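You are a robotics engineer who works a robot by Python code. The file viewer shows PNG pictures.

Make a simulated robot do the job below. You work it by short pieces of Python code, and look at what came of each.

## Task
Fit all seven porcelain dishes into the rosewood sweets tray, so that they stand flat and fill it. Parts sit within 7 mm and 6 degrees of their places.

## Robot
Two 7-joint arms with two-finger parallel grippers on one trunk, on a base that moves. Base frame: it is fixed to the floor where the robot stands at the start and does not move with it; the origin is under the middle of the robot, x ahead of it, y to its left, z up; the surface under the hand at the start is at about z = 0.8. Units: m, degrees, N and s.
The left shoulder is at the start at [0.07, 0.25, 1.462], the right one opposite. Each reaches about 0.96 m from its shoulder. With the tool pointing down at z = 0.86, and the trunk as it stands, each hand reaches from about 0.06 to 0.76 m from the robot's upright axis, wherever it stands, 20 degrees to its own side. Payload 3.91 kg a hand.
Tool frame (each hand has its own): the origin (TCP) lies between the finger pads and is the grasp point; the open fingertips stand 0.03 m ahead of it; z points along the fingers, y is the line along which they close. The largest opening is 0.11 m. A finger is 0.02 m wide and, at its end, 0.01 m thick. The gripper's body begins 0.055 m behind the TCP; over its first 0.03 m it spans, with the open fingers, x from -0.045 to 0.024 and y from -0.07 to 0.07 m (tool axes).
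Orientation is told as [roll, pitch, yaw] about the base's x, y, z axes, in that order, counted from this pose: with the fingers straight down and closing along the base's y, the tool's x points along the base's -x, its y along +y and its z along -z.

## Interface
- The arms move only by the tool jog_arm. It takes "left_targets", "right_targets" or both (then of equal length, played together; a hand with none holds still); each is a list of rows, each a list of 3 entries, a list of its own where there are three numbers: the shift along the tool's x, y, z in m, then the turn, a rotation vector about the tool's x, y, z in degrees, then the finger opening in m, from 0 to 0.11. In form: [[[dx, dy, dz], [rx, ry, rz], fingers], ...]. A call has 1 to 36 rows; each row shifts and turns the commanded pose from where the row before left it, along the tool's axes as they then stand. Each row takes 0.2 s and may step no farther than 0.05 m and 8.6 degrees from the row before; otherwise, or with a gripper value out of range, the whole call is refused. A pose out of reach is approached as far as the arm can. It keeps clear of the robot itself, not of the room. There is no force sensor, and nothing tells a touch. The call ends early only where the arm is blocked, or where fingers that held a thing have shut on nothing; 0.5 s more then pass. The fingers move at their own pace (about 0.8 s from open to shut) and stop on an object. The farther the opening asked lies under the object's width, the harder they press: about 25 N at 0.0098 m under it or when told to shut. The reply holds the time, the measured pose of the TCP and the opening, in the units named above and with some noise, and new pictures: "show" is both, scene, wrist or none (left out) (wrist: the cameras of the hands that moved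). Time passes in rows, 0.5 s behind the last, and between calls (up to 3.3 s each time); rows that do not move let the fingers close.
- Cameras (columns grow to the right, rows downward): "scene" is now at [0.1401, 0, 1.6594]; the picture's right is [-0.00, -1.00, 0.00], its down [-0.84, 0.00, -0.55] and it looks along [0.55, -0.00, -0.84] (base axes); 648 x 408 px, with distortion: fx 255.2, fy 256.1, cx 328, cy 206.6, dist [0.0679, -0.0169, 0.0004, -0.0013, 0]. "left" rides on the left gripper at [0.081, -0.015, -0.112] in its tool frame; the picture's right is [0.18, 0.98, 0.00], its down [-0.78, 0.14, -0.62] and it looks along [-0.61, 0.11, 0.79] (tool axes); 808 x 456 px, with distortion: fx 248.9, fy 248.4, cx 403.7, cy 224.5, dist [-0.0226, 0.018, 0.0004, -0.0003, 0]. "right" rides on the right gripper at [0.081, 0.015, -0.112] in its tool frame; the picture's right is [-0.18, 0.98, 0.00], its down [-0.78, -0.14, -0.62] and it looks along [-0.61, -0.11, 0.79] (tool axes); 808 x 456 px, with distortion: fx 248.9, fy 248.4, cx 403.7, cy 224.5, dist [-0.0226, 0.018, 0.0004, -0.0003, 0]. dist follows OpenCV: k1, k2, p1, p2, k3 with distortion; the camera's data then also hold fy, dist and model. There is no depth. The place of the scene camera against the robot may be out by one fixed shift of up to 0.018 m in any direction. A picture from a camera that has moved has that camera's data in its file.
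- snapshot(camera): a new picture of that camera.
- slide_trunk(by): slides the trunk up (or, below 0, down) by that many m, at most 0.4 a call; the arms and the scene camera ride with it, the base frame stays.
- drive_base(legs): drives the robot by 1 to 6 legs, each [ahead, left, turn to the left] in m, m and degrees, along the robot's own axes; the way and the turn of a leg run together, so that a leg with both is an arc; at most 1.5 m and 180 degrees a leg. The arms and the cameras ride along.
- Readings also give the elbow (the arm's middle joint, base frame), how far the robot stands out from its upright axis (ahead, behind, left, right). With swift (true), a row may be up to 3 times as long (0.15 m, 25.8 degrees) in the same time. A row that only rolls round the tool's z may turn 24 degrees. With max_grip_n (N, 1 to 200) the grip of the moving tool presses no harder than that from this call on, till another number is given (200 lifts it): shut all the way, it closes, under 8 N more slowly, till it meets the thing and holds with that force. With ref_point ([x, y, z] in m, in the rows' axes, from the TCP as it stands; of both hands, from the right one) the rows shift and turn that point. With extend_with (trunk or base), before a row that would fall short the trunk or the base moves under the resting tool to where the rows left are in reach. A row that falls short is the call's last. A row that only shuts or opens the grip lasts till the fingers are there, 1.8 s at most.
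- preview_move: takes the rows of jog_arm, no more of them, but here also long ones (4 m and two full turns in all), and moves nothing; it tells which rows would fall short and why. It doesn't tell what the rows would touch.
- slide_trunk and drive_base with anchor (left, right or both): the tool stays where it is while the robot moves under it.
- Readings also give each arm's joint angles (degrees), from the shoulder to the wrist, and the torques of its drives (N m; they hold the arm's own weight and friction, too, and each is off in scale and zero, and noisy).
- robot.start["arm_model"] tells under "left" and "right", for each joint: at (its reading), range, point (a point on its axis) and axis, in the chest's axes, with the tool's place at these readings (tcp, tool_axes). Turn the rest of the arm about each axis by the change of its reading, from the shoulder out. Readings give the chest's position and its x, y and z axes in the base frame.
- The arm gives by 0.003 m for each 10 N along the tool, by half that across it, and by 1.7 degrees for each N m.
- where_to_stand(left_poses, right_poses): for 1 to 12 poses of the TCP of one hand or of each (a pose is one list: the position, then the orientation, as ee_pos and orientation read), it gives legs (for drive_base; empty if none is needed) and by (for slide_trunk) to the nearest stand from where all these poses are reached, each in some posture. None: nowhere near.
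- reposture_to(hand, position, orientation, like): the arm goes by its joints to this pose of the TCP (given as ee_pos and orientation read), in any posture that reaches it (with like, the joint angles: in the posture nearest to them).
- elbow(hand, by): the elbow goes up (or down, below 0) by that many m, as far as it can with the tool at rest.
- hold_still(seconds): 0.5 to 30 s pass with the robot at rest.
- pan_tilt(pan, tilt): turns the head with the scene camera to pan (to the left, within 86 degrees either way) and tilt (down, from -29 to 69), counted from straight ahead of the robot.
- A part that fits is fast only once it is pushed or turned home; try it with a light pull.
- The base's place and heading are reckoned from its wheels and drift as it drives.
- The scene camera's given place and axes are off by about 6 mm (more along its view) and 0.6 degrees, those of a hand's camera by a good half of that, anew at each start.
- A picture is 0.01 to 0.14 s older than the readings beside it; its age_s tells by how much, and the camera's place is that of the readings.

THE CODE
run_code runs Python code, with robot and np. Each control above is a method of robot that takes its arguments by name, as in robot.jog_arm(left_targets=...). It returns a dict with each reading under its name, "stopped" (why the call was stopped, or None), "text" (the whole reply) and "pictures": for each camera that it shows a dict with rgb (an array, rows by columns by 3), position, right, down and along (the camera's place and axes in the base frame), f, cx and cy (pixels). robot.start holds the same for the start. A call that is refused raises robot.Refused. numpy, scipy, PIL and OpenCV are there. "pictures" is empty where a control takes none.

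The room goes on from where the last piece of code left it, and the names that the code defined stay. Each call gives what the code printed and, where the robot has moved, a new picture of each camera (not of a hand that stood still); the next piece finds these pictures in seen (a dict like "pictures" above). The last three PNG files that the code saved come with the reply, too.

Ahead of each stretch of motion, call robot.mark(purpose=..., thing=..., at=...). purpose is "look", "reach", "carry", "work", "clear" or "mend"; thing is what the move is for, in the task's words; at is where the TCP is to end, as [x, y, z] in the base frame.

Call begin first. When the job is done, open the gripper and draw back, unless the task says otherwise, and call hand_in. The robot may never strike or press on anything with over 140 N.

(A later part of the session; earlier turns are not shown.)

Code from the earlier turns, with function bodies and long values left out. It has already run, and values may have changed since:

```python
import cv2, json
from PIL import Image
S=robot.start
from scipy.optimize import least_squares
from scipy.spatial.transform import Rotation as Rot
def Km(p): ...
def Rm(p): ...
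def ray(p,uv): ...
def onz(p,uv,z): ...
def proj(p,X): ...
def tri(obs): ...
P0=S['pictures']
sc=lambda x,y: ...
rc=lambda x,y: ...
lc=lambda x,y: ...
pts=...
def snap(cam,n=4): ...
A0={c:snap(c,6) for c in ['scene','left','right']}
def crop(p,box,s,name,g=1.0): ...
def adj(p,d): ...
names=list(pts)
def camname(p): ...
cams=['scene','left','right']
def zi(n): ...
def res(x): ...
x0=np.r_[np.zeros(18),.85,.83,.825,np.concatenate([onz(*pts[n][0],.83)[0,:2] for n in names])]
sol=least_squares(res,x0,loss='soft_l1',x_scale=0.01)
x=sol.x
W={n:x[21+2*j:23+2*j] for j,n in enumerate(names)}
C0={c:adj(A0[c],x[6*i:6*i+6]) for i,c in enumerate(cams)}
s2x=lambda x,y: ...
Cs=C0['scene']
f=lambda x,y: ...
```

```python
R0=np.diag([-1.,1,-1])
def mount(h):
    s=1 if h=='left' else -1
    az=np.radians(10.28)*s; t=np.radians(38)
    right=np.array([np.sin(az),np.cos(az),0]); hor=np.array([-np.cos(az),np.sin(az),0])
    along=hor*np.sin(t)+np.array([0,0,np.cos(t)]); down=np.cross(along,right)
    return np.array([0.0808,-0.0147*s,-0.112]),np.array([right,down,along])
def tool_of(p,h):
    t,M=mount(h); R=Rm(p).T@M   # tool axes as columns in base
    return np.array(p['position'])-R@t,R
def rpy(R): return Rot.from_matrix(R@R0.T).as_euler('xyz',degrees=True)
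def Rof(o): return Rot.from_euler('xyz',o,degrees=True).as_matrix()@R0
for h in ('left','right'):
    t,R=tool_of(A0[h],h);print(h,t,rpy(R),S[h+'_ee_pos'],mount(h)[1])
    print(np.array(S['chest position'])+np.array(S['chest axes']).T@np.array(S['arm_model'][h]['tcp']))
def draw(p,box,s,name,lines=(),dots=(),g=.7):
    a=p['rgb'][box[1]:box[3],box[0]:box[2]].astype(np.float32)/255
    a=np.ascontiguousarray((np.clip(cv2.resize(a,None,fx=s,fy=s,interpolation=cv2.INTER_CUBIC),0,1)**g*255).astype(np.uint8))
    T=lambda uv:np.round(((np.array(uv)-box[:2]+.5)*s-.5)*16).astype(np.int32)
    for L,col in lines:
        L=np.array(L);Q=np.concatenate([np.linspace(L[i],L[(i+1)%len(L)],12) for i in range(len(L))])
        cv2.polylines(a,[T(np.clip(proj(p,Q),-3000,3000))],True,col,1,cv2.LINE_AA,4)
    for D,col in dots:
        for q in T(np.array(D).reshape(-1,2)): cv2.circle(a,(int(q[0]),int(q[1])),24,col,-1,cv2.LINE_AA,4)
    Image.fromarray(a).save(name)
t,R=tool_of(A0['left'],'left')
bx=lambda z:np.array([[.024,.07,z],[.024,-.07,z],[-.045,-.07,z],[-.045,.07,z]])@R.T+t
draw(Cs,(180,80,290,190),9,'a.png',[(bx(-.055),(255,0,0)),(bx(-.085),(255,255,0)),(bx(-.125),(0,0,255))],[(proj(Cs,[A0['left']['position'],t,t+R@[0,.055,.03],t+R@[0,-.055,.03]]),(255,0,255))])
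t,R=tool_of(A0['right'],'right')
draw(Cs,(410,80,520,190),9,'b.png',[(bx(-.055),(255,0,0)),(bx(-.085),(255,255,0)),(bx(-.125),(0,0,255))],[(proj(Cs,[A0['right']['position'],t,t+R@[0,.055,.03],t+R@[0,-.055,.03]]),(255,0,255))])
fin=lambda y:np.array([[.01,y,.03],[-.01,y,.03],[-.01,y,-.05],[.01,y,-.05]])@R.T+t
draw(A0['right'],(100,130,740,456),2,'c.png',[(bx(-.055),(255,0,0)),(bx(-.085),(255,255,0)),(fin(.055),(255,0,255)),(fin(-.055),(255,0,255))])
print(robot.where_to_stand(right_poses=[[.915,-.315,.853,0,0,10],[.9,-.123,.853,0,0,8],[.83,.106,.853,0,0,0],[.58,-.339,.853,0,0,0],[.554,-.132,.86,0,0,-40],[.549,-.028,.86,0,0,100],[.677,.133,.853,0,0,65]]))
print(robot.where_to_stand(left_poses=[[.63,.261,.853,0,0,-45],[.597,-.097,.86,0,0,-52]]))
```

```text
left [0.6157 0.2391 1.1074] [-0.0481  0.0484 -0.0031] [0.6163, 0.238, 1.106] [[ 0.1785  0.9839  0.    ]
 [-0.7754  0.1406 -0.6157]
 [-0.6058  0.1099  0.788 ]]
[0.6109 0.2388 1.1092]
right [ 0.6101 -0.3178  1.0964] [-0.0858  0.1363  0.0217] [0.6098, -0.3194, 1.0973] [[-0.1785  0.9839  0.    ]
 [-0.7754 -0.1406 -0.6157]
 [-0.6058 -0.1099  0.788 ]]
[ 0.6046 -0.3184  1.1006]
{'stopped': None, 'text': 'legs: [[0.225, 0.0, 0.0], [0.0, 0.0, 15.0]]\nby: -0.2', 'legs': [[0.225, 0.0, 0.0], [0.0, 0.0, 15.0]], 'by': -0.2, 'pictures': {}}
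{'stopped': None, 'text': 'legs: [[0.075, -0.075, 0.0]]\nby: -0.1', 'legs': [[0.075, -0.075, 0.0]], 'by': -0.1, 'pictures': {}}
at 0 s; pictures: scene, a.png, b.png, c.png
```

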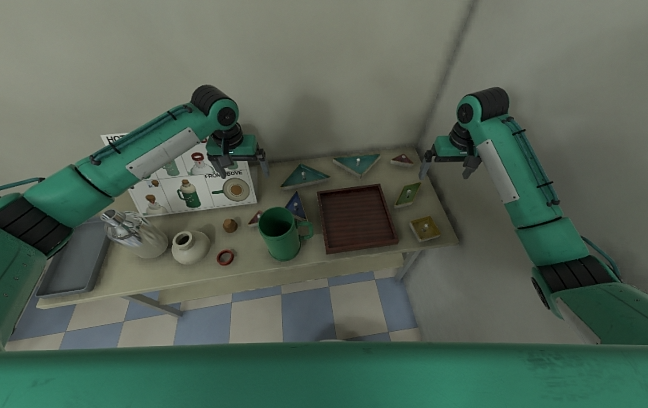

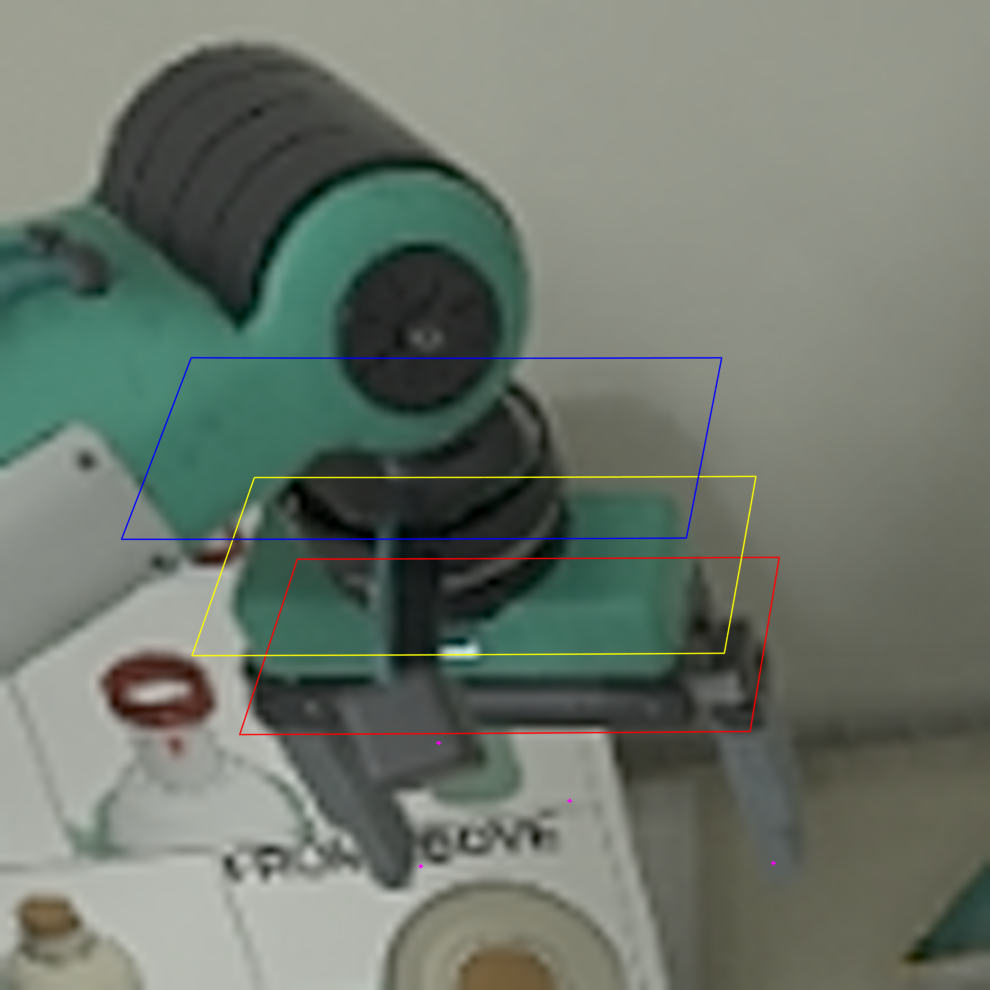

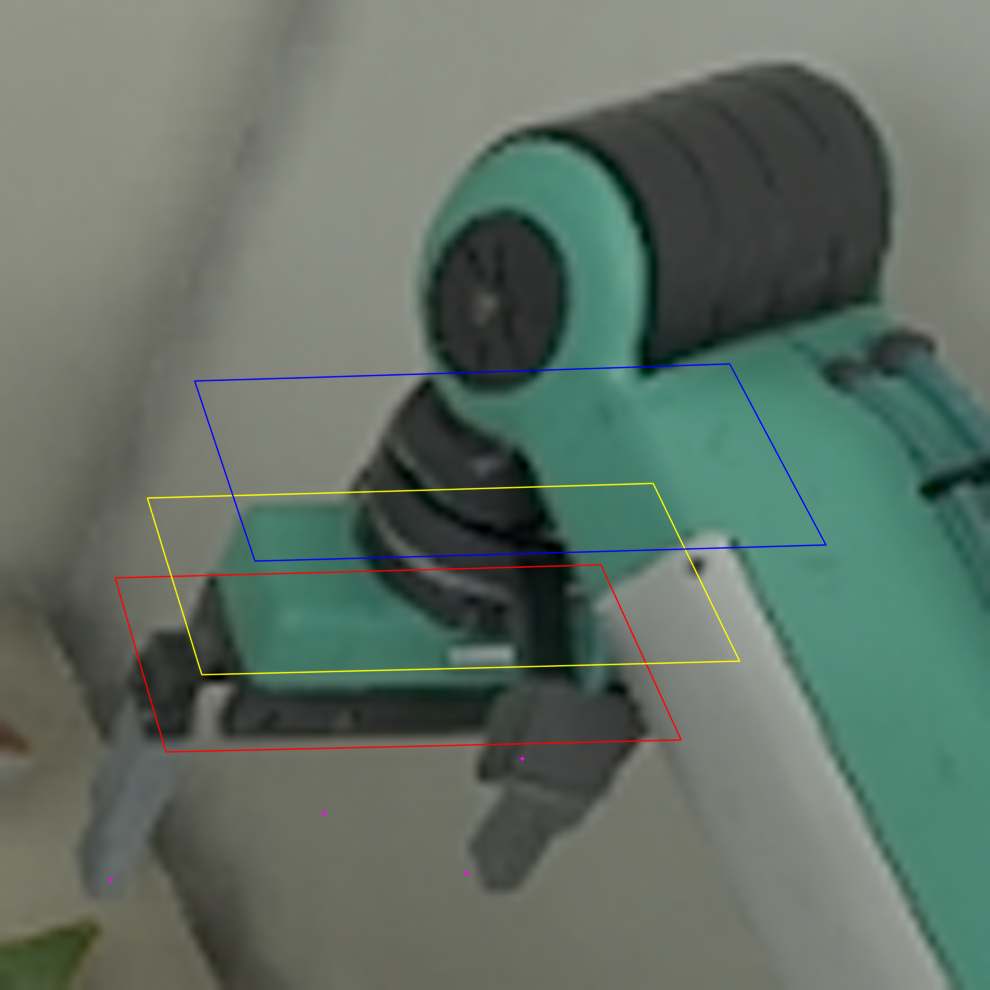

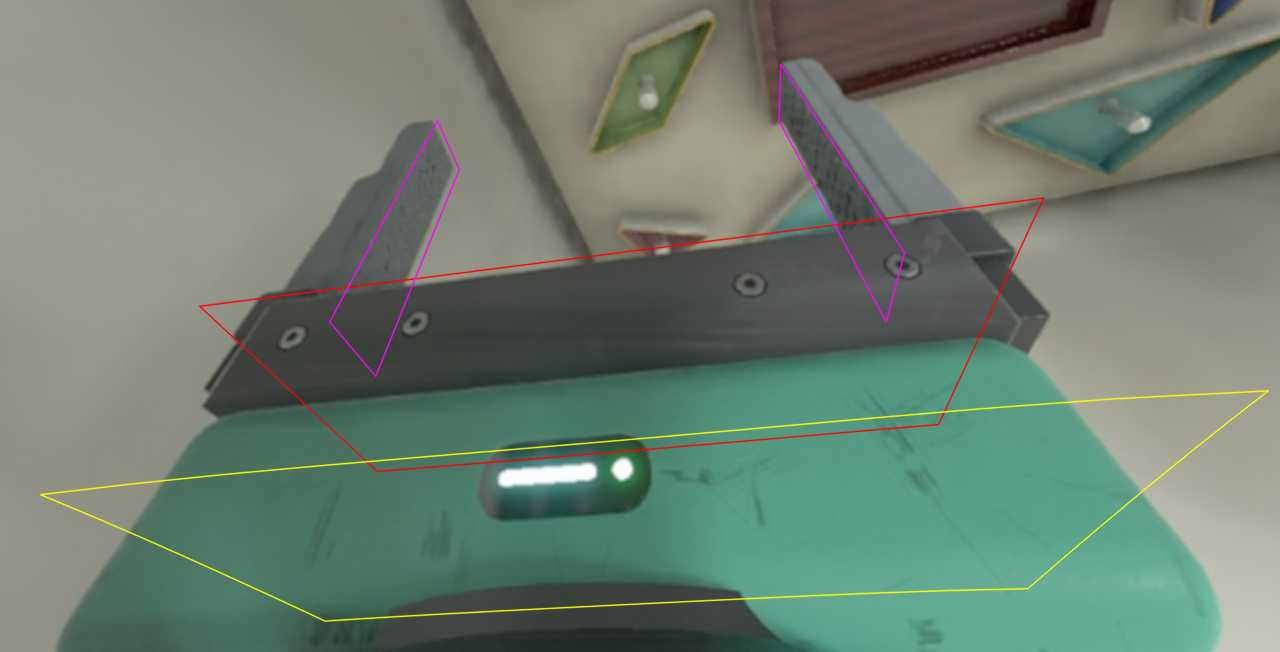

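```python
def rows_from(p0,R_0,poses,grips):
    rows=[];p,R=np.array(p0),R_0
    for (q,Q),g in zip(poses,grips):
        rows.append([[float(v) for v in R.T@(q-p)],[float(v) for v in Rot.from_matrix(R.T@Q).as_rotvec(degrees=True)],float(g)]);p,R=q,Q
    return rows
CMD={h:tool_of(A0[h],h) for h in ('left','right')}
GR={'left':.11,'right':.11}
def prev(h,L):
    r=robot.preview_move(**{h+'_targets':rows_from(*CMD[h],[(np.array(l[:3]),Rof([0,0,l[3]])) for l in L],[.04]*len(L))});print(r['text'])
prev('left',[[.63,.261,.94,-40],[.63,.261,.853,-40],[.63,.261,.92,-40],[.68,.13,.92,-43],[.597,-.097,.92,-47],[.597,-.097,.86,-47]])
AM=S['arm_model']
def fk(h,q):
    m=AM[h];T=np.eye(4);P=[]
    for i in range(7):
        a=np.array(m['axis'][i]);a=a/np.linalg.norm(a);pt=np.array(m['point'][i])
        P.append(T[:3,:3]@pt+T[:3,3])
        Ri=Rot.from_rotvec(a*np.radians(q[i]-m['at'][i])).as_matrix();Ti=np.eye(4);Ti[:3,:3]=Ri;Ti[:3,3]=pt-Ri@pt;T=T@Ti
    return T[:3,:3]@m['tcp']+T[:3,3],T[:3,:3]@np.array(m['tool_axes']).T,np.array(P)
def ik(h,pos,yaw,base,dz,q0):
    Rb=Rot.from_euler('z',base[2],degrees=True).as_matrix();o=np.array([base[0],base[1],1.4614+dz])+Rb@[.0053,0,0]
    pc=Rb.T@(np.array(pos)-o);Rc=Rb.T@Rof([0,0,yaw]);rg=np.array(AM[h]['range'])
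    def r(q):
        t,R,_=fk(h,q);return np.r_[(t-pc)*1000,Rot.from_matrix(R.T@Rc).as_rotvec(degrees=True)*5,(q-q0)*.01]
    s=least_squares(r,np.clip(q0,rg[:,0]+1.1,rg[:,1]-1.1),bounds=(rg[:,0]+1,rg[:,1]-1))
    return s.x,np.abs(s.fun[:6]).max(),Rb@fk(h,s.x)[2][3]+o
for dz in (-.1,-.15):
    q=np.array(AM['left']['at'])
    for l in [[.63,.261,.853,-40],[.68,.13,.92,-43],[.597,-.097,.86,-47]]:
        q,e,el=ik('left',l[:3],l[3],(0,0,0),dz,q);print('L',dz,l,q.round(),round(e,1),el.round(2))
    q=np.array(AM['right']['at'])
    for l in [[.9,-.123,.853,8],[.71,-.08,.86,10],[.83,.106,.853,-10],[.646,-.167,.86,74],[.915,-.315,.853,20],[.678,.01,.86,-46],[.58,-.339,.853,0],[.58,-.339,.92,0],[.627,-.036,.86,37],[.732,-.306,.853,30],[.554,-.132,.92,-21],[.677,.133,.853,55],[.549,-.028,.92,90]]:
        q,e,el=ik('right',l[:3],l[3],(.19,.06,12),dz,q);print('R',dz,l,q.round(),round(e,1),el.round(2))
```

```text
every row is in reach
L -0.1 [0.63, 0.261, 0.853, -40] [ 49.  34. -70.  72.  59. -76.  -4.] 0.0 [0.33 0.46 1.14]
L -0.1 [0.68, 0.13, 0.92, -43] [ 57.  19. -71.  65.  59. -84.  -1.] 0.0 [0.4  0.36 1.16]
L -0.1 [0.597, -0.097, 0.86, -47] [ 53.  -4. -77.  54.  52. -80.  11.] 0.0 [0.39 0.2  1.13]
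R -0.1 [0.9, -0.123, 0.853, 8] [ 33.  21. -24.  65.  30. -90.  15.] 0.0 [ 0.56 -0.26  1.06]
R -0.1 [0.71, -0.08, 0.86, 10] [  10.   25.  -25.  102.   27. -100.   30.] 0.0 [ 0.42 -0.31  1.  ]
R -0.1 [0.83, 0.106, 0.853, -10] [ 33.   1. -29.  65.  16. -94.  48.] 0.0 [ 0.54 -0.12  1.03]
R -0.1 [0.646, -0.167, 0.86, 74] [  8.  52. -40. 113.  44. -83. -19.] 0.0 [ 0.42 -0.46  1.11]
R -0.1 [0.915, -0.315, 0.853, 20] [ 35.  39. -30.  56.  48. -81. -10.] 0.0 [ 0.55 -0.37  1.11]
R -0.1 [0.678, 0.01, 0.86, -46] [   6.    5.  -20.  102.    7. -106.   80.] 0.0 [ 0.38 -0.19  0.97]
R -0.1 [0.58, -0.339, 0.853, 0] [-30.  37.  12. 115.  38. -87.  18.] 0.0 [ 0.22 -0.44  1.08]
R -0.1 [0.58, -0.339, 0.92, 0] [-31.  40.  18. 123.  43. -95.  20.] 0.0 [ 0.23 -0.45  1.09]
R -0.1 [0.627, -0.036, 0.86, 37] [   1.   19.  -27.  112.   18. -103.    7.] 0.0 [ 0.36 -0.29  0.98]
R -0.1 [0.732, -0.306, 0.853, 30] [ -1.  37.  -2.  96.  37. -92. -13.] 0.0 [ 0.37 -0.4   1.04]
R -0.1 [0.554, -0.132, 0.92, -21] [ -17.    8.   -2.  132.    8. -114.   41.] 0.0 [ 0.23 -0.25  0.98]
R -0.1 [0.677, 0.133, 0.853, 55] [  16.    1.  -35.   90.   10. -103.   -7.] 0.0 [ 0.43 -0.14  0.98]
R -0.1 [0.549, -0.028, 0.92, 90] [   2.   28.  -38.  128.   24. -110.  -28.] 0.0 [ 0.37 -0.34  1.  ]
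L -0.15 [0.63, 0.261, 0.853, -40] [ 51.  37. -68.  79.  61. -81.  -2.] 0.0 [0.33 0.47 1.11]
L -0.15 [0.68, 0.13, 0.92, -43] [ 60.  21. -69.  70.  61. -88.   1.] 0.0 [0.4  0.38 1.13]
L -0.15 [0.597, -0.097, 0.86, -47] [ 56.  -2. -76.  61.  53. -85.  14.] 0.0 [0.4  0.22 1.09]
R -0.15 [0.9, -0.123, 0.853, 8] [ 34.  23. -23.  71.  31. -97.  17.] 0.0 [ 0.56 -0.27  1.02]
R -0.15 [0.71, -0.08, 0.86, 10] [  12.   25.  -23.  108.   29. -107.   32.] 0.0 [ 0.44 -0.31  0.96]
R -0.15 [0.83, 0.106, 0.853, -10] [  34.    2.  -29.   72.   17. -101.   50.] 0.0 [ 0.54 -0.12  0.99]
R -0.15 [0.646, -0.167, 0.86, 74] [  8.  53. -35. 119.  47. -90. -18.] 0.0 [ 0.42 -0.46  1.07]
R -0.15 [0.915, -0.315, 0.853, 20] [ 35.  41. -27.  63.  48. -88.  -8.] 0.0 [ 0.55 -0.38  1.07]
R -0.15 [0.678, 0.01, 0.86, -46] [   8.    4.  -19.  108.    7. -114.   79.] 0.0 [ 0.39 -0.18  0.92]
R -0.15 [0.58, -0.339, 0.853, 0] [-28.  33.  19. 121.  38. -97.  14.] 0.0 [ 0.22 -0.42  1.01]
R -0.15 [0.58, -0.339, 0.92, 0] [ -27.   36.   25.  128.   44. -106.   17.] 0.0 [ 0.23 -0.43  1.02]
R -0.15 [0.627, -0.036, 0.86, 37] [   3.   18.  -25.  118.   19. -112.    7.] 0.0 [ 0.37 -0.28  0.93]
R -0.15 [0.732, -0.306, 0.853, 30] [  -1.   36.    3.  102.   37. -101.  -14.] 0.0 [ 0.38 -0.4   0.99]
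R -0.15 [0.554, -0.132, 0.92, -21] [  -9.   33.  -16.  137.   32. -114.   70.] 0.0 [ 0.32 -0.39  0.98]
R -0.15 [0.677, 0.133, 0.853, 55] [  28.   11.  -51.   96.   29. -104.   10.] 0.0 [ 0.52 -0.19  0.97]
R -0.15 [0.549, -0.028, 0.92, 90] [  20.   39.  -54.  133.   41. -107.   -9.] 0.0 [ 0.48 -0.38  1.01]
at 0 s; pictures: scene
```

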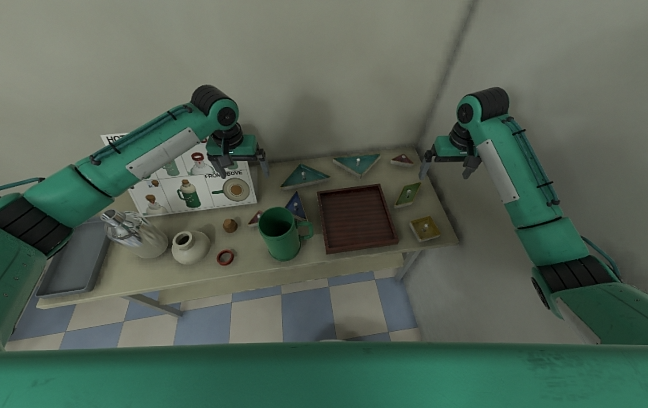

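```python
from scipy.spatial.transform import Slerp
def smooth(P,rad):
    P=[np.array(p,float) for p in P];out=[P[0]]
    for i in range(1,len(P)-1):
        a,b,c=P[i-1:i+2];la,lb=np.linalg.norm(a-b),np.linalg.norm(c-b)
        s=b+(a-b)/la*min(rad,la*.5);e=b+(c-b)/lb*min(rad,lb*.5)
        out+=[(1-t)**2*s+2*t*(1-t)*b+t*t*e for t in np.linspace(0,1,15)]
    out.append(P[-1]);out=np.array(out)
    L=np.r_[0,np.cumsum(np.linalg.norm(np.diff(out,axis=0),axis=1))]+np.arange(len(out))*1e-10
    u=np.linspace(0,L[-1],400);return np.c_[[np.interp(u,L,out[:,k]) for k in range(3)]].T
def plan(h,way,yaw,grip=None,turn=(0,1),step=.045,rad=.04,gat=0,rp=(0,0),nmin=2):
    p0,Ra=CMD[h];Rb=Rof([rp[0],rp[1],yaw]);Q=smooth([p0]+list(way),rad);u=np.linspace(0,1,400)
    w=np.clip((u-turn[0])/(turn[1]-turn[0]),0,1);ang=np.degrees(Rot.from_matrix(Ra.T@Rb).magnitude())
    c=np.r_[0,np.cumsum(np.maximum(np.linalg.norm(np.diff(Q,axis=0),axis=1)/step,np.diff(w)*ang/8.2)+1e-9)]
    n=max(nmin,int(np.ceil(c[-1]+1.4)));v=np.ones(n)
    if n>=4: v[0]=.5;v[-1]=.35;v[-2]=.75
    else: v[-1]=.6
    s=np.cumsum(v)/v.sum()*c[-1];uu=np.interp(s,c,u);sl=Slerp([0,1],Rot.from_matrix([Ra,Rb]))
    poses=[(np.array([np.interp(a,u,Q[:,k]) for k in range(3)]),sl(float(np.clip(np.interp(a,u,w),0,1))).as_matrix()) for a in uu]
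    g=[GR[h] if (grip is None or a<gat) else grip for a in uu]
    return poses,g
LOG=[]
def report(r,h):
    print('t',r.get('clock'),'stopped:',r['stopped'],'| pos',r[h+'_ee_pos'],r[h+'_orientation'],'grip',r[h+'_grip_width'],'elbow',r[h+'_elbow'],'chest',r['chest position'],'\n q',r[h+'_joint angles'],'tq',r[h+'_joint torques'],'out',r['stands out'])
def go(h,way,yaw,grip=None,**kw):
    poses,g=plan(h,way,yaw,grip,**kw)
    r=robot.jog_arm(**{h+'_targets':rows_from(*CMD[h],poses,g)})
    CMD[h]=poses[-1];GR[h]=g[-1];LOG.append(r);print(len(g),'rows');report(r,h)
    if r['stopped']: print(r['text'])
    return r
def setgrip(h,g):
    r=robot.jog_arm(**{h+'_targets':[[[0,0,0],[0,0,0],g]]});GR[h]=g;LOG.append(r);report(r,h);return r
V={}
def look(h,name,n=4):
    p=snap(h,n);p['grip']=GR[h];p['cmd']=CMD[h];V[name]=p;t,R=tool_of(p,h);print(name,'tool by camera',t,rpy(R),'cmd',CMD[h][0],rpy(CMD[h][1]));return p
robot.mark(purpose='reach',thing='small triangular porcelain dish (left)',at=[.630,.261,.90])
r=robot.slide_trunk(by=-.05);print(r['text'])
for h in CMD: CMD[h]=(CMD[h][0]+[0,0,-.05],CMD[h][1])
look('left','l1');look('right','r1');V['s1']=snap('scene')
r=go('left',[[.631,.262,.95],[.630,.261,.90]],-40,.04,turn=(0,.65),step=.035)
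p=look('left','l2')
```

```text
clock: 1.2
left_ee_pos: [0.6151, 0.2389, 1.0567]
left_orientation: [0.0, 0.2, 0.0]
left_grip_width: 0.1099
left_joint angles: [53.3, 38.5, -60.4, 91.8, 62.1, -94.9, 44.6]
left_joint torques: [22.02, 1.55, 7.1, 4.3, -0.28, 0.11, -0.01]
left_elbow: [0.3348, 0.4824, 1.2277]
right_ee_pos: [0.6093, -0.3189, 1.0485]
right_orientation: [0.0, 0.1, -0.1]
right_grip_width: 0.1101
right_joint angles: [31.5, 27.4, -20.1, 91.7, 36.2, -112.1, 20.2]
right_joint torques: [24.86, 4.68, 2.69, 4.0, -0.06, 0.0, -0.16]
right_elbow: [0.2711, -0.426, 1.1186]
trunk travel left (down, up): [-0.847, 0.093]
robot x, y, heading: [0.0002, -0.0002, -0.0]
stands out: [0.671, 0.29, 0.572, 0.508]
chest position: [0.0059, 0.0009, 1.4121]
chest axes: [[1.0, 0.0, -0.0038], [0.0, 1.0, 0.0], [0.0038, 0.0, 1.0]]
head pan, tilt: [0.0, 56.6]
l1 tool by camera [0.6156 0.2392 1.0571] [-0.0331  0.0561  0.0153] cmd [0.6157 0.2391 1.0574] [-0.0481  0.0484 -0.0031]
r1 tool by camera [ 0.6092 -0.318   1.0475] [-0.0201  0.1498 -0.0538] cmd [ 0.6101 -0.3178  1.0464] [-0.0858  0.1363  0.0217]
8 rows
t 3.8 stopped: None | pos [0.6283, 0.2598, 0.8983] [-0.1, 0.0, -40.1] grip 0.0397 elbow [0.3265, 0.4613, 1.1875] chest [0.0062, 0.0009, 1.4121] 
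 q [47.8, 34.3, -68.5, 73.7, 58.2, -76.4, -3.4] tq [20.66, 3.65, 6.02, 4.64, -0.16, 0.05, 0.07] out [0.683, 0.29, 0.544, 0.508]
l2 tool by camera [0.6286 0.2607 0.8997] [ -0.1078   0.0389 -40.0045] cmd [0.63  0.261 0.9  ] [  0.   0. -40.]
at 4 s; pictures: scene, right, left
```

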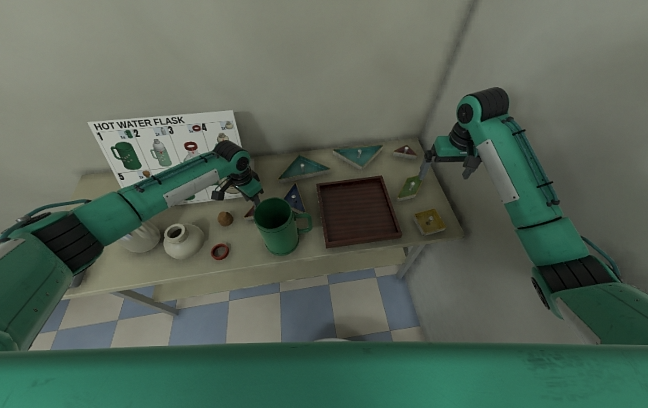

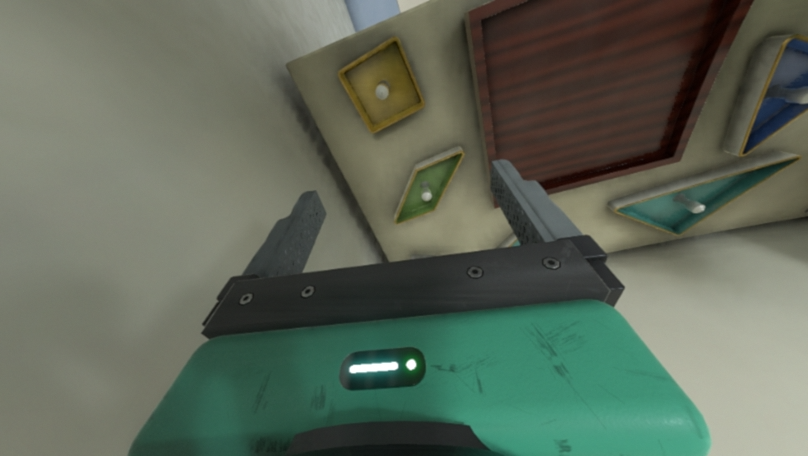

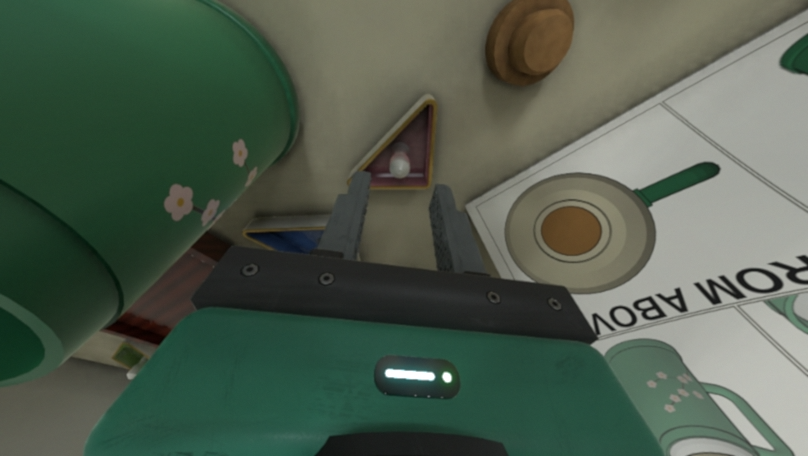

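```python
def tooloverlay(p,h):
    t,R=tool_of(p,h);g=p.get('grip',.11)/2
    return [(np.array([[.01,y,.03],[-.01,y,.03],[-.01,y,-.03],[.01,y,-.03]])@R.T+t,(255,0,255)) for y in (g,-g)]
draw(V['l2'],(320,85,480,245),8,'a.png',tooloverlay(V['l2'],'left'),g=.6)
draw(V['l1'],(220,140,580,320),4,'b.png',tooloverlay(V['l1'],'left'),g=.6)
draw(V['r1'],(220,140,580,320),4,'c.png',tooloverlay(V['r1'],'right'),g=.6)
```

```text
at 4 s; pictures: a.png, b.png, c.png
```

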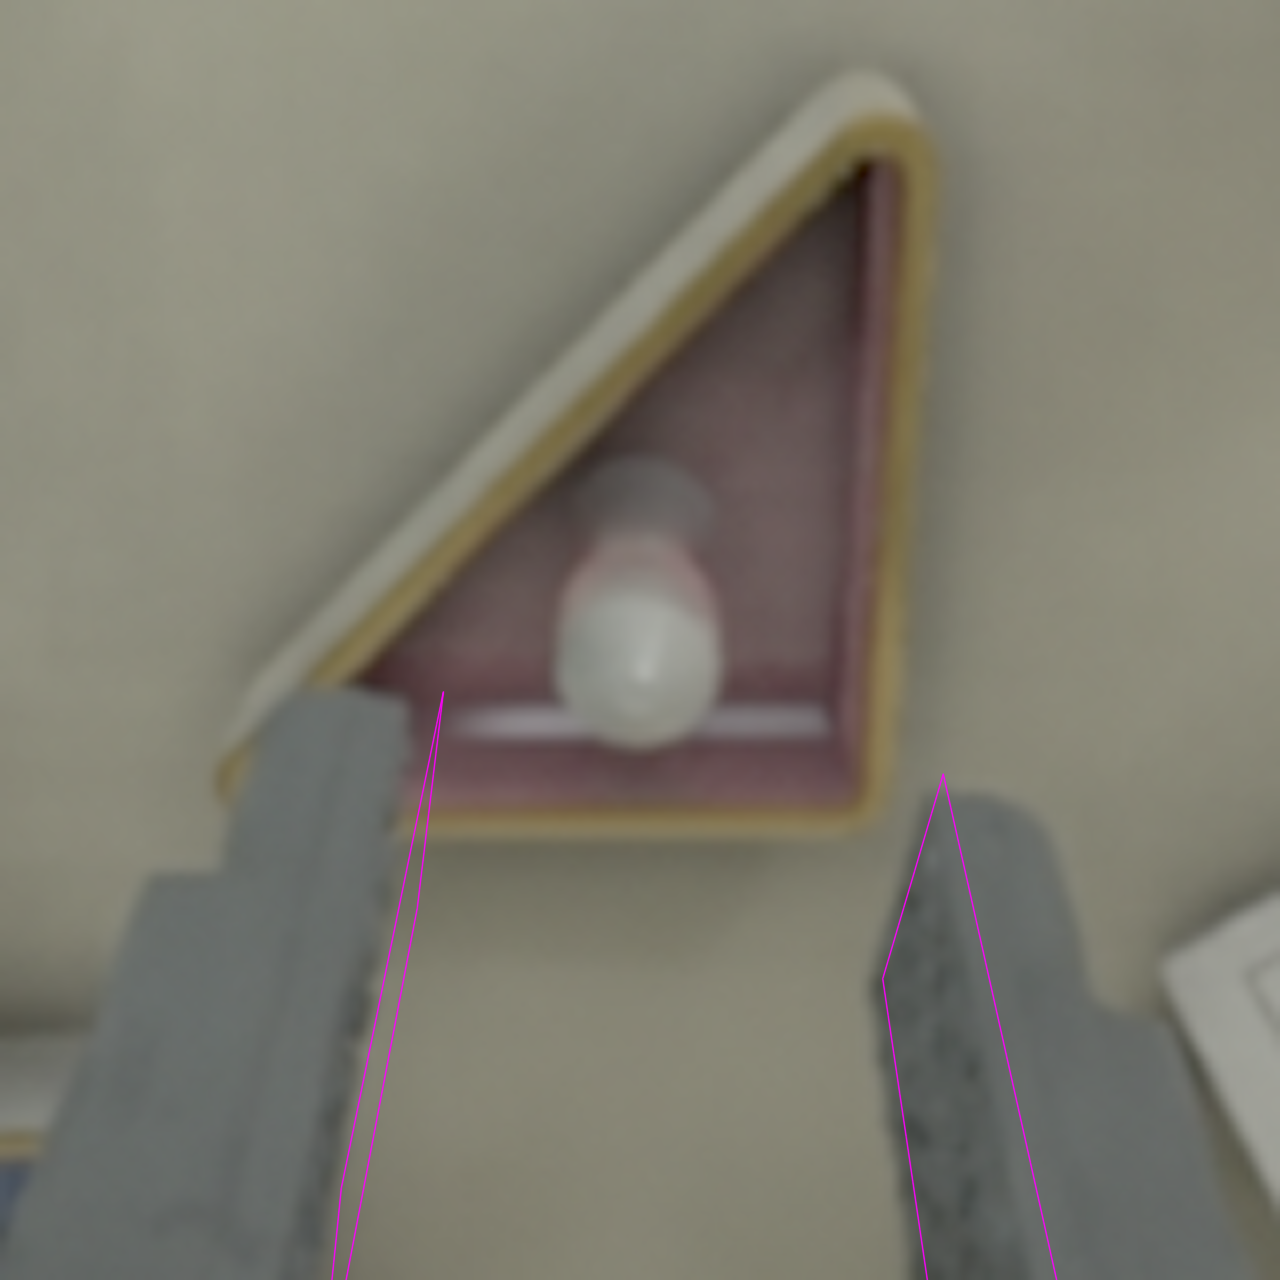

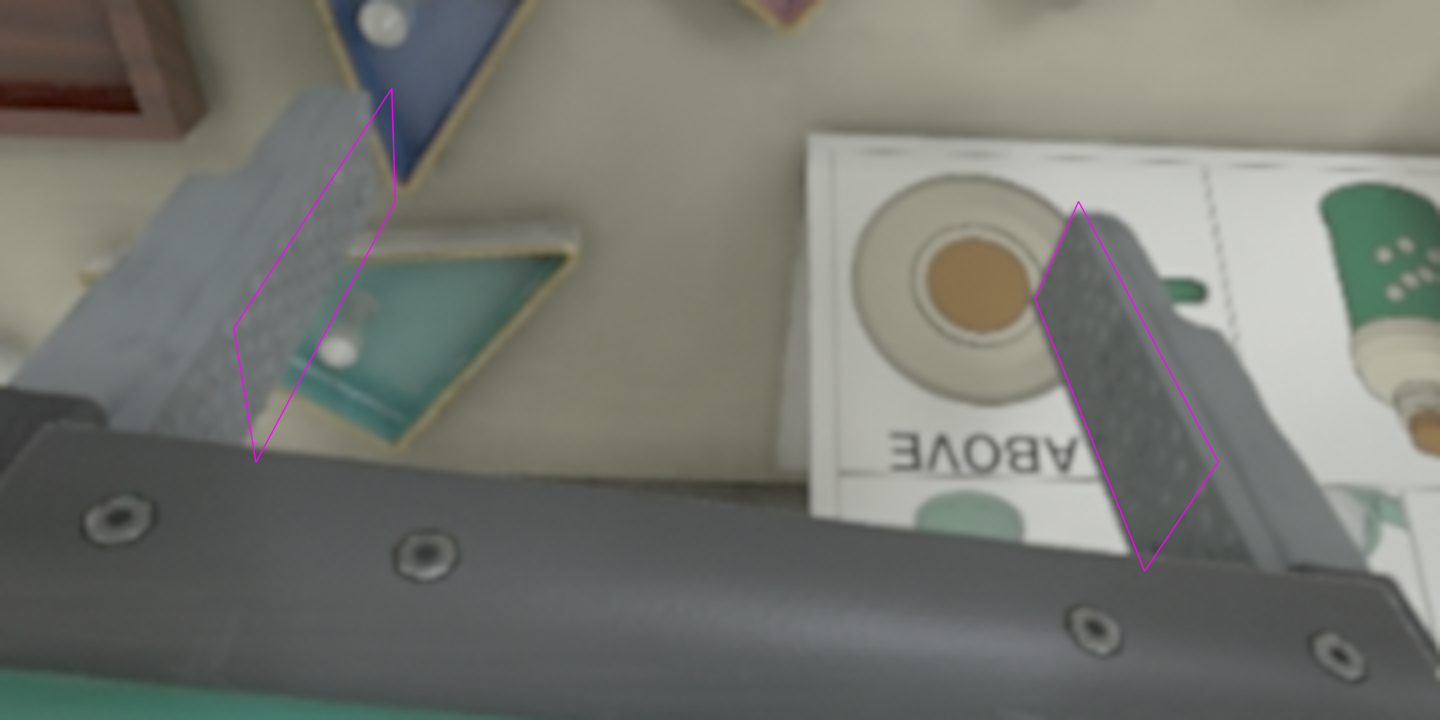

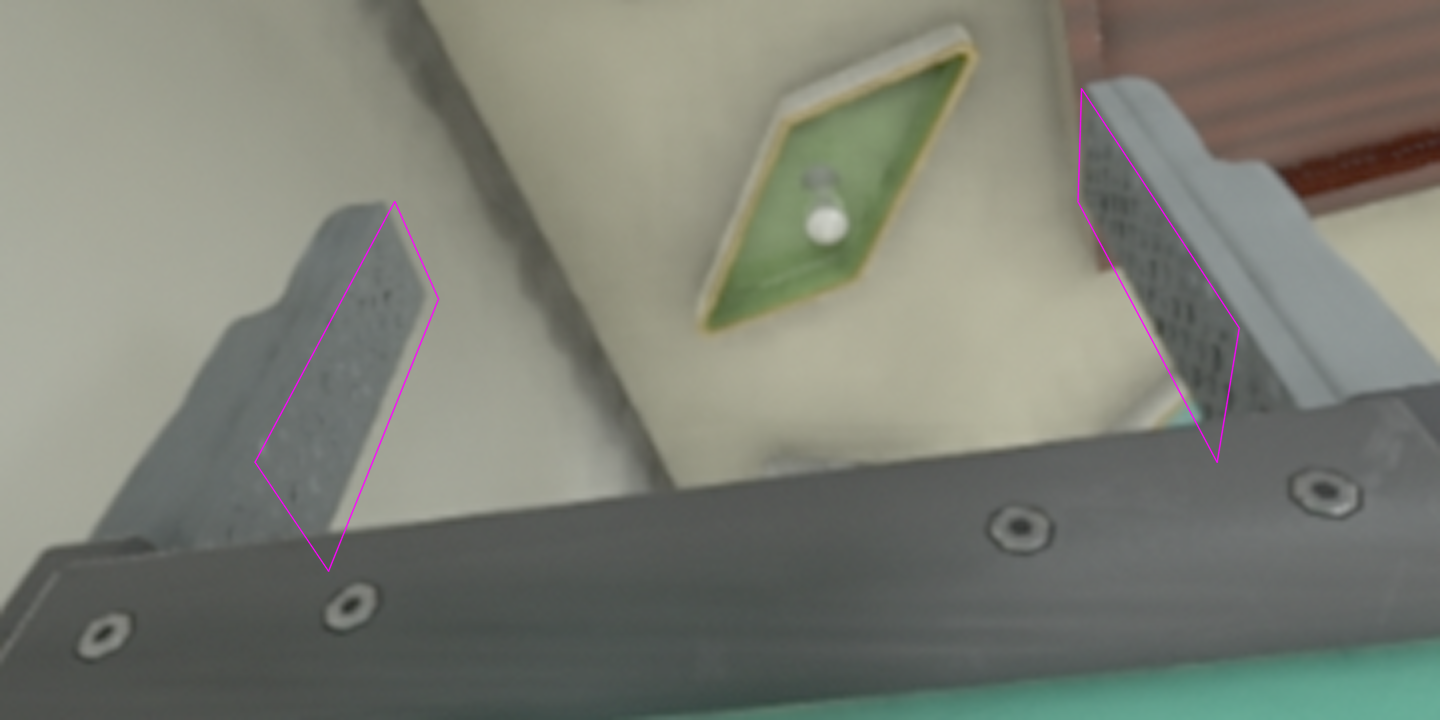

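```python
from scipy.ndimage import map_coordinates, gaussian_filter1d
q2=np.sqrt(2)
def ctr(v): v=np.array(v,float);return v-v.mean(0)
def trg(h): return ctr([[0,-h],[h,0],[0,h]])   # apex along +x, ccw
SH={'L':trg(2),'M':trg(q2),'S':trg(1),'Q':ctr([[0,0],[q2,0],[q2,q2],[0,q2]]),'P':ctr([[-1,1],[1,1],[0,2],[-2,2]]),'T':ctr([[0,0],[2,0],[2,2],[0,2]])}
KIND={'L1':'L','L2':'L','blue':'M','s1':'S','s2':'S','sq':'Q','par':'P'}
def inset(v,d):
    e=np.roll(v,-1,0)-v;e/=np.linalg.norm(e,axis=1)[:,None];n=np.c_[-e[:,1],e[:,0]];m=np.roll(n,1,0)
    return v+d*(n+m)/(1+(n*m).sum(1))[:,None]
def rz(a): a=np.radians(a);return np.array([[np.cos(a),-np.sin(a),0],[np.sin(a),np.cos(a),0],[0,0,1]])
def rv(v): return cv2.Rodrigues(np.radians(np.array(v,float)))[0]
PAR={};PRI={}
def addp(k,v,s): PAR[k]=np.array(v,float).ravel();PRI[k]=(PAR[k].copy(),np.ones(len(PAR[k]))*np.array(s,float))
for h in ('left','right'): addp('m'+h,np.zeros(6),[.002]*3+[.25]*3)
addp('mscene',np.zeros(6),[.011]*3+[.45]*3);PAR['mscene']=np.r_[Rm(A0['scene'])@x[:3],Rm(A0['scene'])@np.degrees(x[3:6])]
addp('a',.057,.005);addp('dc',.0035,.003);addp('do',.002,.003);addp('zr',.8213,.02);addp('zt',.8285,.02);addp('ti',.1165,.01);addp('to',.1268,.01);addp('tf',.008,.01)
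addp('tray',[.6352,-.0922,8.2],[.1,.1,20]);addp('screw',[.02,-.06,.03,.05],.02);addp('tip',[.01,.0295,0],[.0007,.0007,.0004])
for n,v in {'L1':[.829,.107,14],'L2':[.899,-.123,186],'blue':[.6773,.133,108.3],'s1':[.630,.261,15.5],'s2':[.914,-.315,-15.5],'sq':[.5816,-.339,16.3],'par':[.7315,-.306,-31]}.items(): addp(n+'@0',v,[.1,.1,30])
def camof(name,P=None):
    P=P or PAR;p=V[name];m=P['m'+p['cam']]
    if 'Rn' not in p: p['Rn']=Rm(p)
    R=p['Rn'].T;t=p['position']+R@m[:3];R=R@rv(m[3:])
    if 'v'+name in P: d=P['v'+name];t=t+d[:3];R=rv(d[3:])@R
    if p.get('ep',0):
        e=P['ep%d'%p['ep']];c=np.array([.2,.1,0]);Z=rz(e[2]);t=Z@(t-c)+c+[e[0],e[1],0];R=Z@R
    return t,R
def pic(name):
    t,R=camof(name);q=dict(V[name]);q['position']=t;q['right'],q['down'],q['along']=R.T;return q
MT={h:mount(h) for h in ('left','right')}
def camintool(h,P=None):
    P=P or PAR;t,M=MT[h];m=P['m'+h];return t+M.T@m[:3],M.T@rv(m[3:])
def toolof(name,P=None):
    t,R=camof(name,P);tc,Rc=camintool(V[name]['cam'],P);Rt=R@Rc.T;return t-Rt@tc,Rt
def poly(inst,which,name=None,P=None):
    P=P or PAR
    if inst=='tray':
        v=SH['T']*P['t'+which][0];o=P['tray'];return np.c_[v,np.zeros(4)]@rz(o[2]).T+[o[0],o[1],P['zt'][0]]
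    n,st=inst.split('@');v=inset(SH[KIND[n]]*P['a'][0],P['d'+which][0]);v=np.c_[v,np.zeros(len(v))];o=P[inst]
    if st[0]=='h':   # held: x,y,yaw,z,tilt x,tilt y in the hand's upright frame
        t,R=toolof(name,P);return (v@(rv([o[4],o[5],0])@rz(o[2])).T+[o[0],o[1],o[3]])@(R@R0).T+t
    return v@rz(o[2]).T+[o[0],o[1],P['zr'][0]+(P['tf'][0] if st[0]=='t' else 0)]
def handmask(name):
    p=V[name];H,Wd=p['rgb'].shape[:2];m=np.zeros((H,Wd),np.uint8)
    q=pic(name)
    if p['cam']!='scene':
        t,R=toolof(name);g=p.get('gw',p.get('grip',.11))/2
        def box(xs,ys,zs):
            X=np.array([[a,b,c] for a in xs for b in ys for c in zs])@R.T+t
            cv2.fillConvexPoly(m,cv2.convexHull(np.clip(proj(q,X),-4000,4000).round().astype(np.int32)),1)
        for s in (1,-1):
            box((-.011,.011),(s*g,s*(g+.012)),(.03,-.055));box((-.012,.012),(s*g,s*(g+.018)),(.005,-.055));box((-.02,.02),(s*g,s*(g+.018)),(-.052,-.07))
        box((-.03,.022),(-.06,.06),(-.055,-.11))
    for hp in p.get('hide',[]): cv2.fillPoly(m,[np.array(hp,np.int32)],1)
    a=np.linspace(0,2*np.pi,24);X=np.concatenate([np.c_[.523+.058*np.cos(a),.164+.058*np.sin(a),a*0+z] for z in np.linspace(.8,.982,8)])
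    c=(X-q['position'])@Rm(q).T;ok=c[:,2]>.35*np.linalg.norm(c,axis=1)
    if ok.sum()>3: cv2.fillConvexPoly(m,cv2.convexHull(proj(q,X[ok]).round().astype(np.int32)),1)
    m=cv2.dilate(m,np.ones((3,3),np.uint8));m[:2]=1;m[-2:]=1;m[:,:2]=1;m[:,-2:]=1
    return m
OBS={}
def extract(name,inst,rng=3.):
    q=pic(name);img=q['rgbf'];m=handmask(name);H,Wd=m.shape
    for which in (('i','o') if inst=='tray' else ('o',) if inst[:2]=='sq' else ('c',)):
        Pw=poly(inst,which,name);out=[]
        for i in range(len(Pw)):
            A,B=Pw[i],Pw[(i+1)%len(Pw)];L=np.linalg.norm(B-A);e=(B-A)/L;nout=np.array([e[1],-e[0],0])
            inside=(q['position']-A)@nout<0
            if inst=='tray' and not inside and which=='o': continue
            for s in np.linspace(.012,L-.012,max(4,int(L/.008))):
                X=A+e*s;c=Rm(q)@(X-q['position'])
                if c[2]<.42*np.linalg.norm(c): continue
                u0,u1,u2=proj(q,[X,X+e*.001,X+nout*.001]);tg=(u1-u0);pl=np.linalg.norm(tg);tg/=pl;nn=np.array([tg[1],-tg[0]]);k=(u2-u0)@nn
                if k<0: nn=-nn;k=-k
                hw=max(1.5*k,1.);ext=rng+(hw+2.5 if which=='c' else 2);o=np.arange(-ext,ext+.01,.2)
                G=u0+o[:,None,None]*nn+(np.linspace(-3,3,7)*pl)[None,:,None]*tg
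                Gi=G.round().astype(int)
                if Gi.min()<0 or Gi[...,0].max()>=Wd or Gi[...,1].max()>=H or m[Gi[...,1],Gi[...,0]].any(): continue
                pr=np.stack([map_coordinates(img[...,ch],[G[...,1],G[...,0]],order=1).mean(1) for ch in range(3)],1)
                win=np.abs(o)<=rng
                if inst=='tray':
                    d=gaussian_filter1d(pr.mean(1),3,order=1)*5;j=np.argmax(np.where(win,d,-1e9))
                    if d[j]<(6 if which=='o' else 2.5) or abs(o[j])>rng-.3: continue
                    off=o[j]+.2*.5*(d[j-1]-d[j+1])/(d[j-1]-2*d[j]+d[j+1])
                else:
                    gd=np.minimum(pr[:,0],pr[:,1]*1.1)-pr[:,2]
                    if inst[:3]=='par': gd=(pr[:,0]-pr[:,2])*.6+(pr[:,0]-pr[:,1])
                    gd=gaussian_filter1d(gd,2)
                    if which=='o':
                        d=-gaussian_filter1d(gd,3,order=1)*5;j=np.argmax(np.where(win,d,-1e9))
                        if d[j]<3 or abs(o[j])>rng-.3: continue
                        off=o[j]
                    else:
                        j=np.argmax(np.where(win,gaussian_filter1d(gd,hw*3),-1e9));w=int((hw+2.4)/.2)
                        if abs(o[j])>rng-.3: continue
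                        lo,hi=gd[max(0,j-w):j+1][::-1],gd[j:j+w+1];ed=[]
                        for z in (lo,hi):
                            if z[0]-z.min()<5: break
                            th=(z[0]+z.min())/2;kk=np.argmax(z<th);ed.append((kk-1+(z[kk-1]-th)/(z[kk-1]-z[kk]))*.2)
                        if len(ed)<2: continue
                        off=o[j]+(ed[1]-ed[0])/2
                out.append([i,*(u0+off*nn)])
        OBS.pop((name,inst,which),None)
        if len(out)>=3:
            out=np.array(out);n=cv2.undistortPointsIter(out[:,1:].reshape(-1,1,2).copy(),Km(q),np.array(q['dist']),None,None,(3,100,1e-10)).reshape(-1,2)
            OBS[(name,inst,which)]=(out[:,0].astype(int),np.c_[n,np.ones(len(n))],out[:,1:])
def lres(key,P,cc=None):
    name,inst,which=key;i,n,_=OBS[key];t,R=cc or camof(name,P);C=(poly(inst,which,name,P)-t)@R
    l=np.cross(C,np.roll(C,-1,0));l/=np.linalg.norm(l[:,:2],axis=1)[:,None];return (l[i]*n).sum(1)*250
px=lambda box,s,x,y:np.array([box[0]+(x+.5)/s-.5,box[1]+(y+.5)/s-.5])
b4=lambda x,y:px((220,140),4,x,y)
HF={'left':[('s',-1,3,b4(120,518)),('s',-1,2,b4(427,553)),('s',1,2,b4(1095,629)),('s',1,3,b4(1339,654)),('t',-.055,1,b4(367,92)),('t',.055,1,b4(1073,211)),('t',.055,-1,b4(1033,301)),('t',-.02,1,px((320,85),8,408,700)),('t',.02,1,px((320,85),8,927,792)),('t',.02,-1,px((320,85),8,869,988))],
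'right':[('s',-1,3,b4(104,634)),('s',-1,2,b4(351,605)),('s',1,2,b4(1021,527)),('s',1,3,b4(1326,491)),('t',-.055,1,b4(385,203)),('t',-.055,-1,b4(427,294)),('t',.055,1,b4(1083,85)),('t',.055,-1,b4(1080,195))]}
def hres(P):
    r=[];s=P['screw'];tp=P['tip']
    for h in HF:
        t,R=camintool(h,P);p=A0[h]
        X=np.array([[s[0],a*s[b],s[1]] if k=='s' else [b*tp[0],a+np.sign(a)*tp[2],tp[1]] for k,a,b,_ in HF[h]])
        c=(X-t)@R;xy=c[:,:2]/c[:,2:];r2=(xy**2).sum(1)[:,None];uv=xy*(1+p['dist'][0]*r2+p['dist'][1]*r2*r2)*[p['f'],p['fy']]+[p['cx'],p['cy']]
        r.append(((uv-np.array([f[3] for f in HF[h]]))/np.array([.3 if f[0]=='s' else .6 for f in HF[h]])[:,None]).ravel())
    return np.concatenate(r)
def deps(key):
    name,inst,which=key;d={'m'+V[name]['cam'],'v'+name,'ep%d'%V[name].get('ep',0),inst}
    return d|({'t'+which,'zt'} if inst=='tray' else {'a','d'+which,'zr','tf'})
SD={}
def solve(free=None,it=8,keys=None):
    free=[k for k in (free or PAR) if k in PAR];ix={};n=0
    for k in free: ix[k]=n;n+=len(PAR[k])
    keys=[k for k in (keys or OBS) if deps(k)&set(free)]
    for _ in range(it):
        Hs=np.zeros((n,n));g=np.zeros(n)
        blocks=[((lambda P,k=k:lres(k,P)),deps(k),True) for k in keys]+[(hres,{'mleft','mright','screw','tip'},False)]
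        for f,dp,rob in blocks:
            r=f(PAR);J=[];id_=[]
            for k in dp:
                if k in ix:
                    for j in range(len(PAR[k])):
                        PAR[k][j]+=1e-6;J.append((f(PAR)-r)/1e-6);PAR[k][j]-=1e-6;id_.append(ix[k]+j)
            if not J: continue
            J=np.array(J).T;w=1/(1+(r/.6)**2)/.7**2 if rob else np.ones(len(r))
            Hs[np.ix_(id_,id_)]+=J.T@(J*w[:,None]);g[id_]+=J.T@(w*r)
        for k in free:
            sl=np.arange(ix[k],ix[k]+len(PAR[k]));Hs[sl,sl]+=1/PRI[k][1]**2;g[sl]+=(PAR[k]-PRI[k][0])/PRI[k][1]**2
        Ci=np.linalg.inv(Hs);d=-Ci@g
        for k in free: PAR[k]+=d[ix[k]:ix[k]+len(PAR[k])];SD[k]=np.sqrt(np.diag(Ci)[ix[k]:ix[k]+len(PAR[k])])
def addview(name,insts,ep=0):
    V[name]['insts']=list(insts);V[name]['ep']=ep;addp('v'+name,np.zeros(6),[.0004]*3+[.05]*3)
def show(name,box,s,fn,g=.65,dots=True):
    draw(pic(name),box,s,fn,[(poly(i,w,name),(0,255,255)) for i in V[name]['insts'] for w in (('i','o') if i=='tray' else ('o',)) if ((poly(i,w,name)-camof(name)[0])@camof(name)[1][:,2]).min()>.02],[(OBS[k][2],(255,0,0)) for k in OBS if k[0]==name and dots],g)
def stats(names):
    for n in names: print(n,{k[1]+k[2]:(len(OBS[k][0]),round(float(np.median(np.abs(lres(k,PAR)))),2)) for k in OBS if k[0]==n})
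V['l0'],V['r0'],V['s0']=A0['left'],A0['right'],A0['scene']
for h,i in (('left',1),('right',2)): PAR['m'+h]=np.r_[Rm(A0[h])@x[6*i:6*i+3],Rm(A0[h])@np.degrees(x[6*i+3:6*i+6])]
NOW={n:n+'@0' for n in KIND}
for n in ['l0','r0','s0','l1','r1','s1','l2']: addview(n,['tray']+list(NOW.values()))
for rng in (4,2.5,2):
    for n in V:
        for i in V[n]['insts']: extract(n,i,rng if n[0]!='s' else 1.5)
    solve(it=5)
for k in PAR: print(k,PAR[k],SD[k])
stats(V)
show('l2',(230,85,480,265),6,'a.png');show('r1',(320,0,808,250),3,'b.png');show('l0',(0,0,520,260),3,'c.png')
```

```text
mleft [ 0.0008 -0.0015  0.001  -0.3276  0.3887 -0.0066] [0.0002 0.0005 0.0008 0.0828 0.0575 0.0457]
mright [ 0.0003  0.0006  0.0011 -0.114   0.1539 -0.0417] [0.0002 0.0004 0.0008 0.0756 0.0629 0.0448]
mscene [-0.0027  0.0091  0.0215 -0.2629 -0.2757  0.6237] [0.0036 0.0028 0.0018 0.17   0.2195 0.0981]
a [0.0594] [0.0003]
dc [0.0028] [0.0002]
do [0.0016] [0.0003]
zr [0.8231] [0.001]
zt [0.8282] [0.0009]
ti [0.1167] [0.0001]
to [0.1274] [0.0002]
tf [0.008] [0.01]
tray [ 0.6328 -0.0914  8.2191] [0.0005 0.0003 0.0711]
screw [ 0.0229 -0.0643  0.0252  0.046 ] [0.0006 0.0008 0.0003 0.0005]
tip [0.0095 0.0291 0.0006] [0.0001 0.0006 0.0002]
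L1@0 [ 0.826   0.1079 14.0131] [0.0007 0.0004 0.1412]
L2@0 [  0.8983  -0.1207 185.7722] [0.0009 0.0006 0.2302]
blue@0 [  0.6769   0.1318 108.2232] [0.0006 0.0003 0.1464]
s1@0 [ 0.6272  0.2602 15.3507] [0.0005 0.0003 0.2553]
s2@0 [  0.9088  -0.3114 -15.5002] [0.0009 0.0008 0.673 ]
sq@0 [ 0.5799 -0.3379 16.1225] [0.0005 0.0004 0.2886]
par@0 [  0.7294  -0.3047 -29.9733] [0.0007 0.0005 0.1806]
vl0 [ 0.0002 -0.0002 -0.0003  0.0168 -0.0062  0.0159] [0.0003 0.0003 0.0003 0.0376 0.0416 0.037 ]
vr0 [-0.0002  0.0001  0.0004  0.0336 -0.0151 -0.0058] [0.0003 0.0003 0.0003 0.0382 0.0419 0.0374]
vs0 [ 0.      0.     -0.      0.0076  0.0034 -0.0027] [0.0004 0.0004 0.0004 0.0417 0.0396 0.0455]
vl1 [-0.0001 -0.0001  0.     -0.0233  0.011  -0.0131] [0.0003 0.0003 0.0003 0.0381 0.0417 0.0371]
vr1 [ 0.0001 -0.     -0.     -0.0373 -0.0144  0.0139] [0.0003 0.0003 0.0003 0.0391 0.0421 0.0378]
vs1 [-0.     -0.     -0.     -0.0006 -0.0001 -0.0019] [0.0004 0.0004 0.0004 0.0419 0.0397 0.0455]
vl2 [-0.      0.0002 -0.0001  0.0174  0.002  -0.0007] [0.0003 0.0003 0.0004 0.0477 0.0479 0.0484]
l1 {'trayi': (61, 0.09), 'trayo': (40, 0.13), 'L1@0c': (29, 0.08), 'L2@0c': (33, 0.09), 'blue@0c': (32, 0.06), 's1@0c': (31, 0.05), 's2@0c': (27, 0.19)}
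r1 {'trayi': (60, 0.13), 'trayo': (35, 0.1), 'L1@0c': (65, 0.08), 'blue@0c': (27, 0.08), 'sq@0o': (40, 0.03), 'par@0c': (44, 0.16)}
s1 {'trayi': (99, 0.09), 'trayo': (62, 0.07), 's2@0c': (12, 0.1), 'sq@0o': (40, 0.1), 'par@0c': (4, 0.13)}
l2 {'blue@0c': (10, 0.09), 's1@0c': (24, 0.07)}
l0 {'trayi': (70, 0.11), 'trayo': (46, 0.09), 'L1@0c': (32, 0.11), 'L2@0c': (28, 0.07), 'blue@0c': (44, 0.08), 's1@0c': (31, 0.08), 's2@0c': (25, 0.17), 'par@0c': (21, 0.13)}
r0 {'trayi': (65, 0.13), 'trayo': (31, 0.1), 'L1@0c': (62, 0.12), 'L2@0c': (6, 0.62), 'blue@0c': (45, 0.08), 's2@0c': (14, 0.09), 'sq@0o': (40, 0.01), 'par@0c': (44, 0.15)}
s0 {'trayi': (99, 0.11), 'trayo': (52, 0.08), 's2@0c': (6, 0.04), 'sq@0o': (40, 0.1), 'par@0c': (3, 0.42)}
at 4 s; pictures: a.png, b.png, c.png
```

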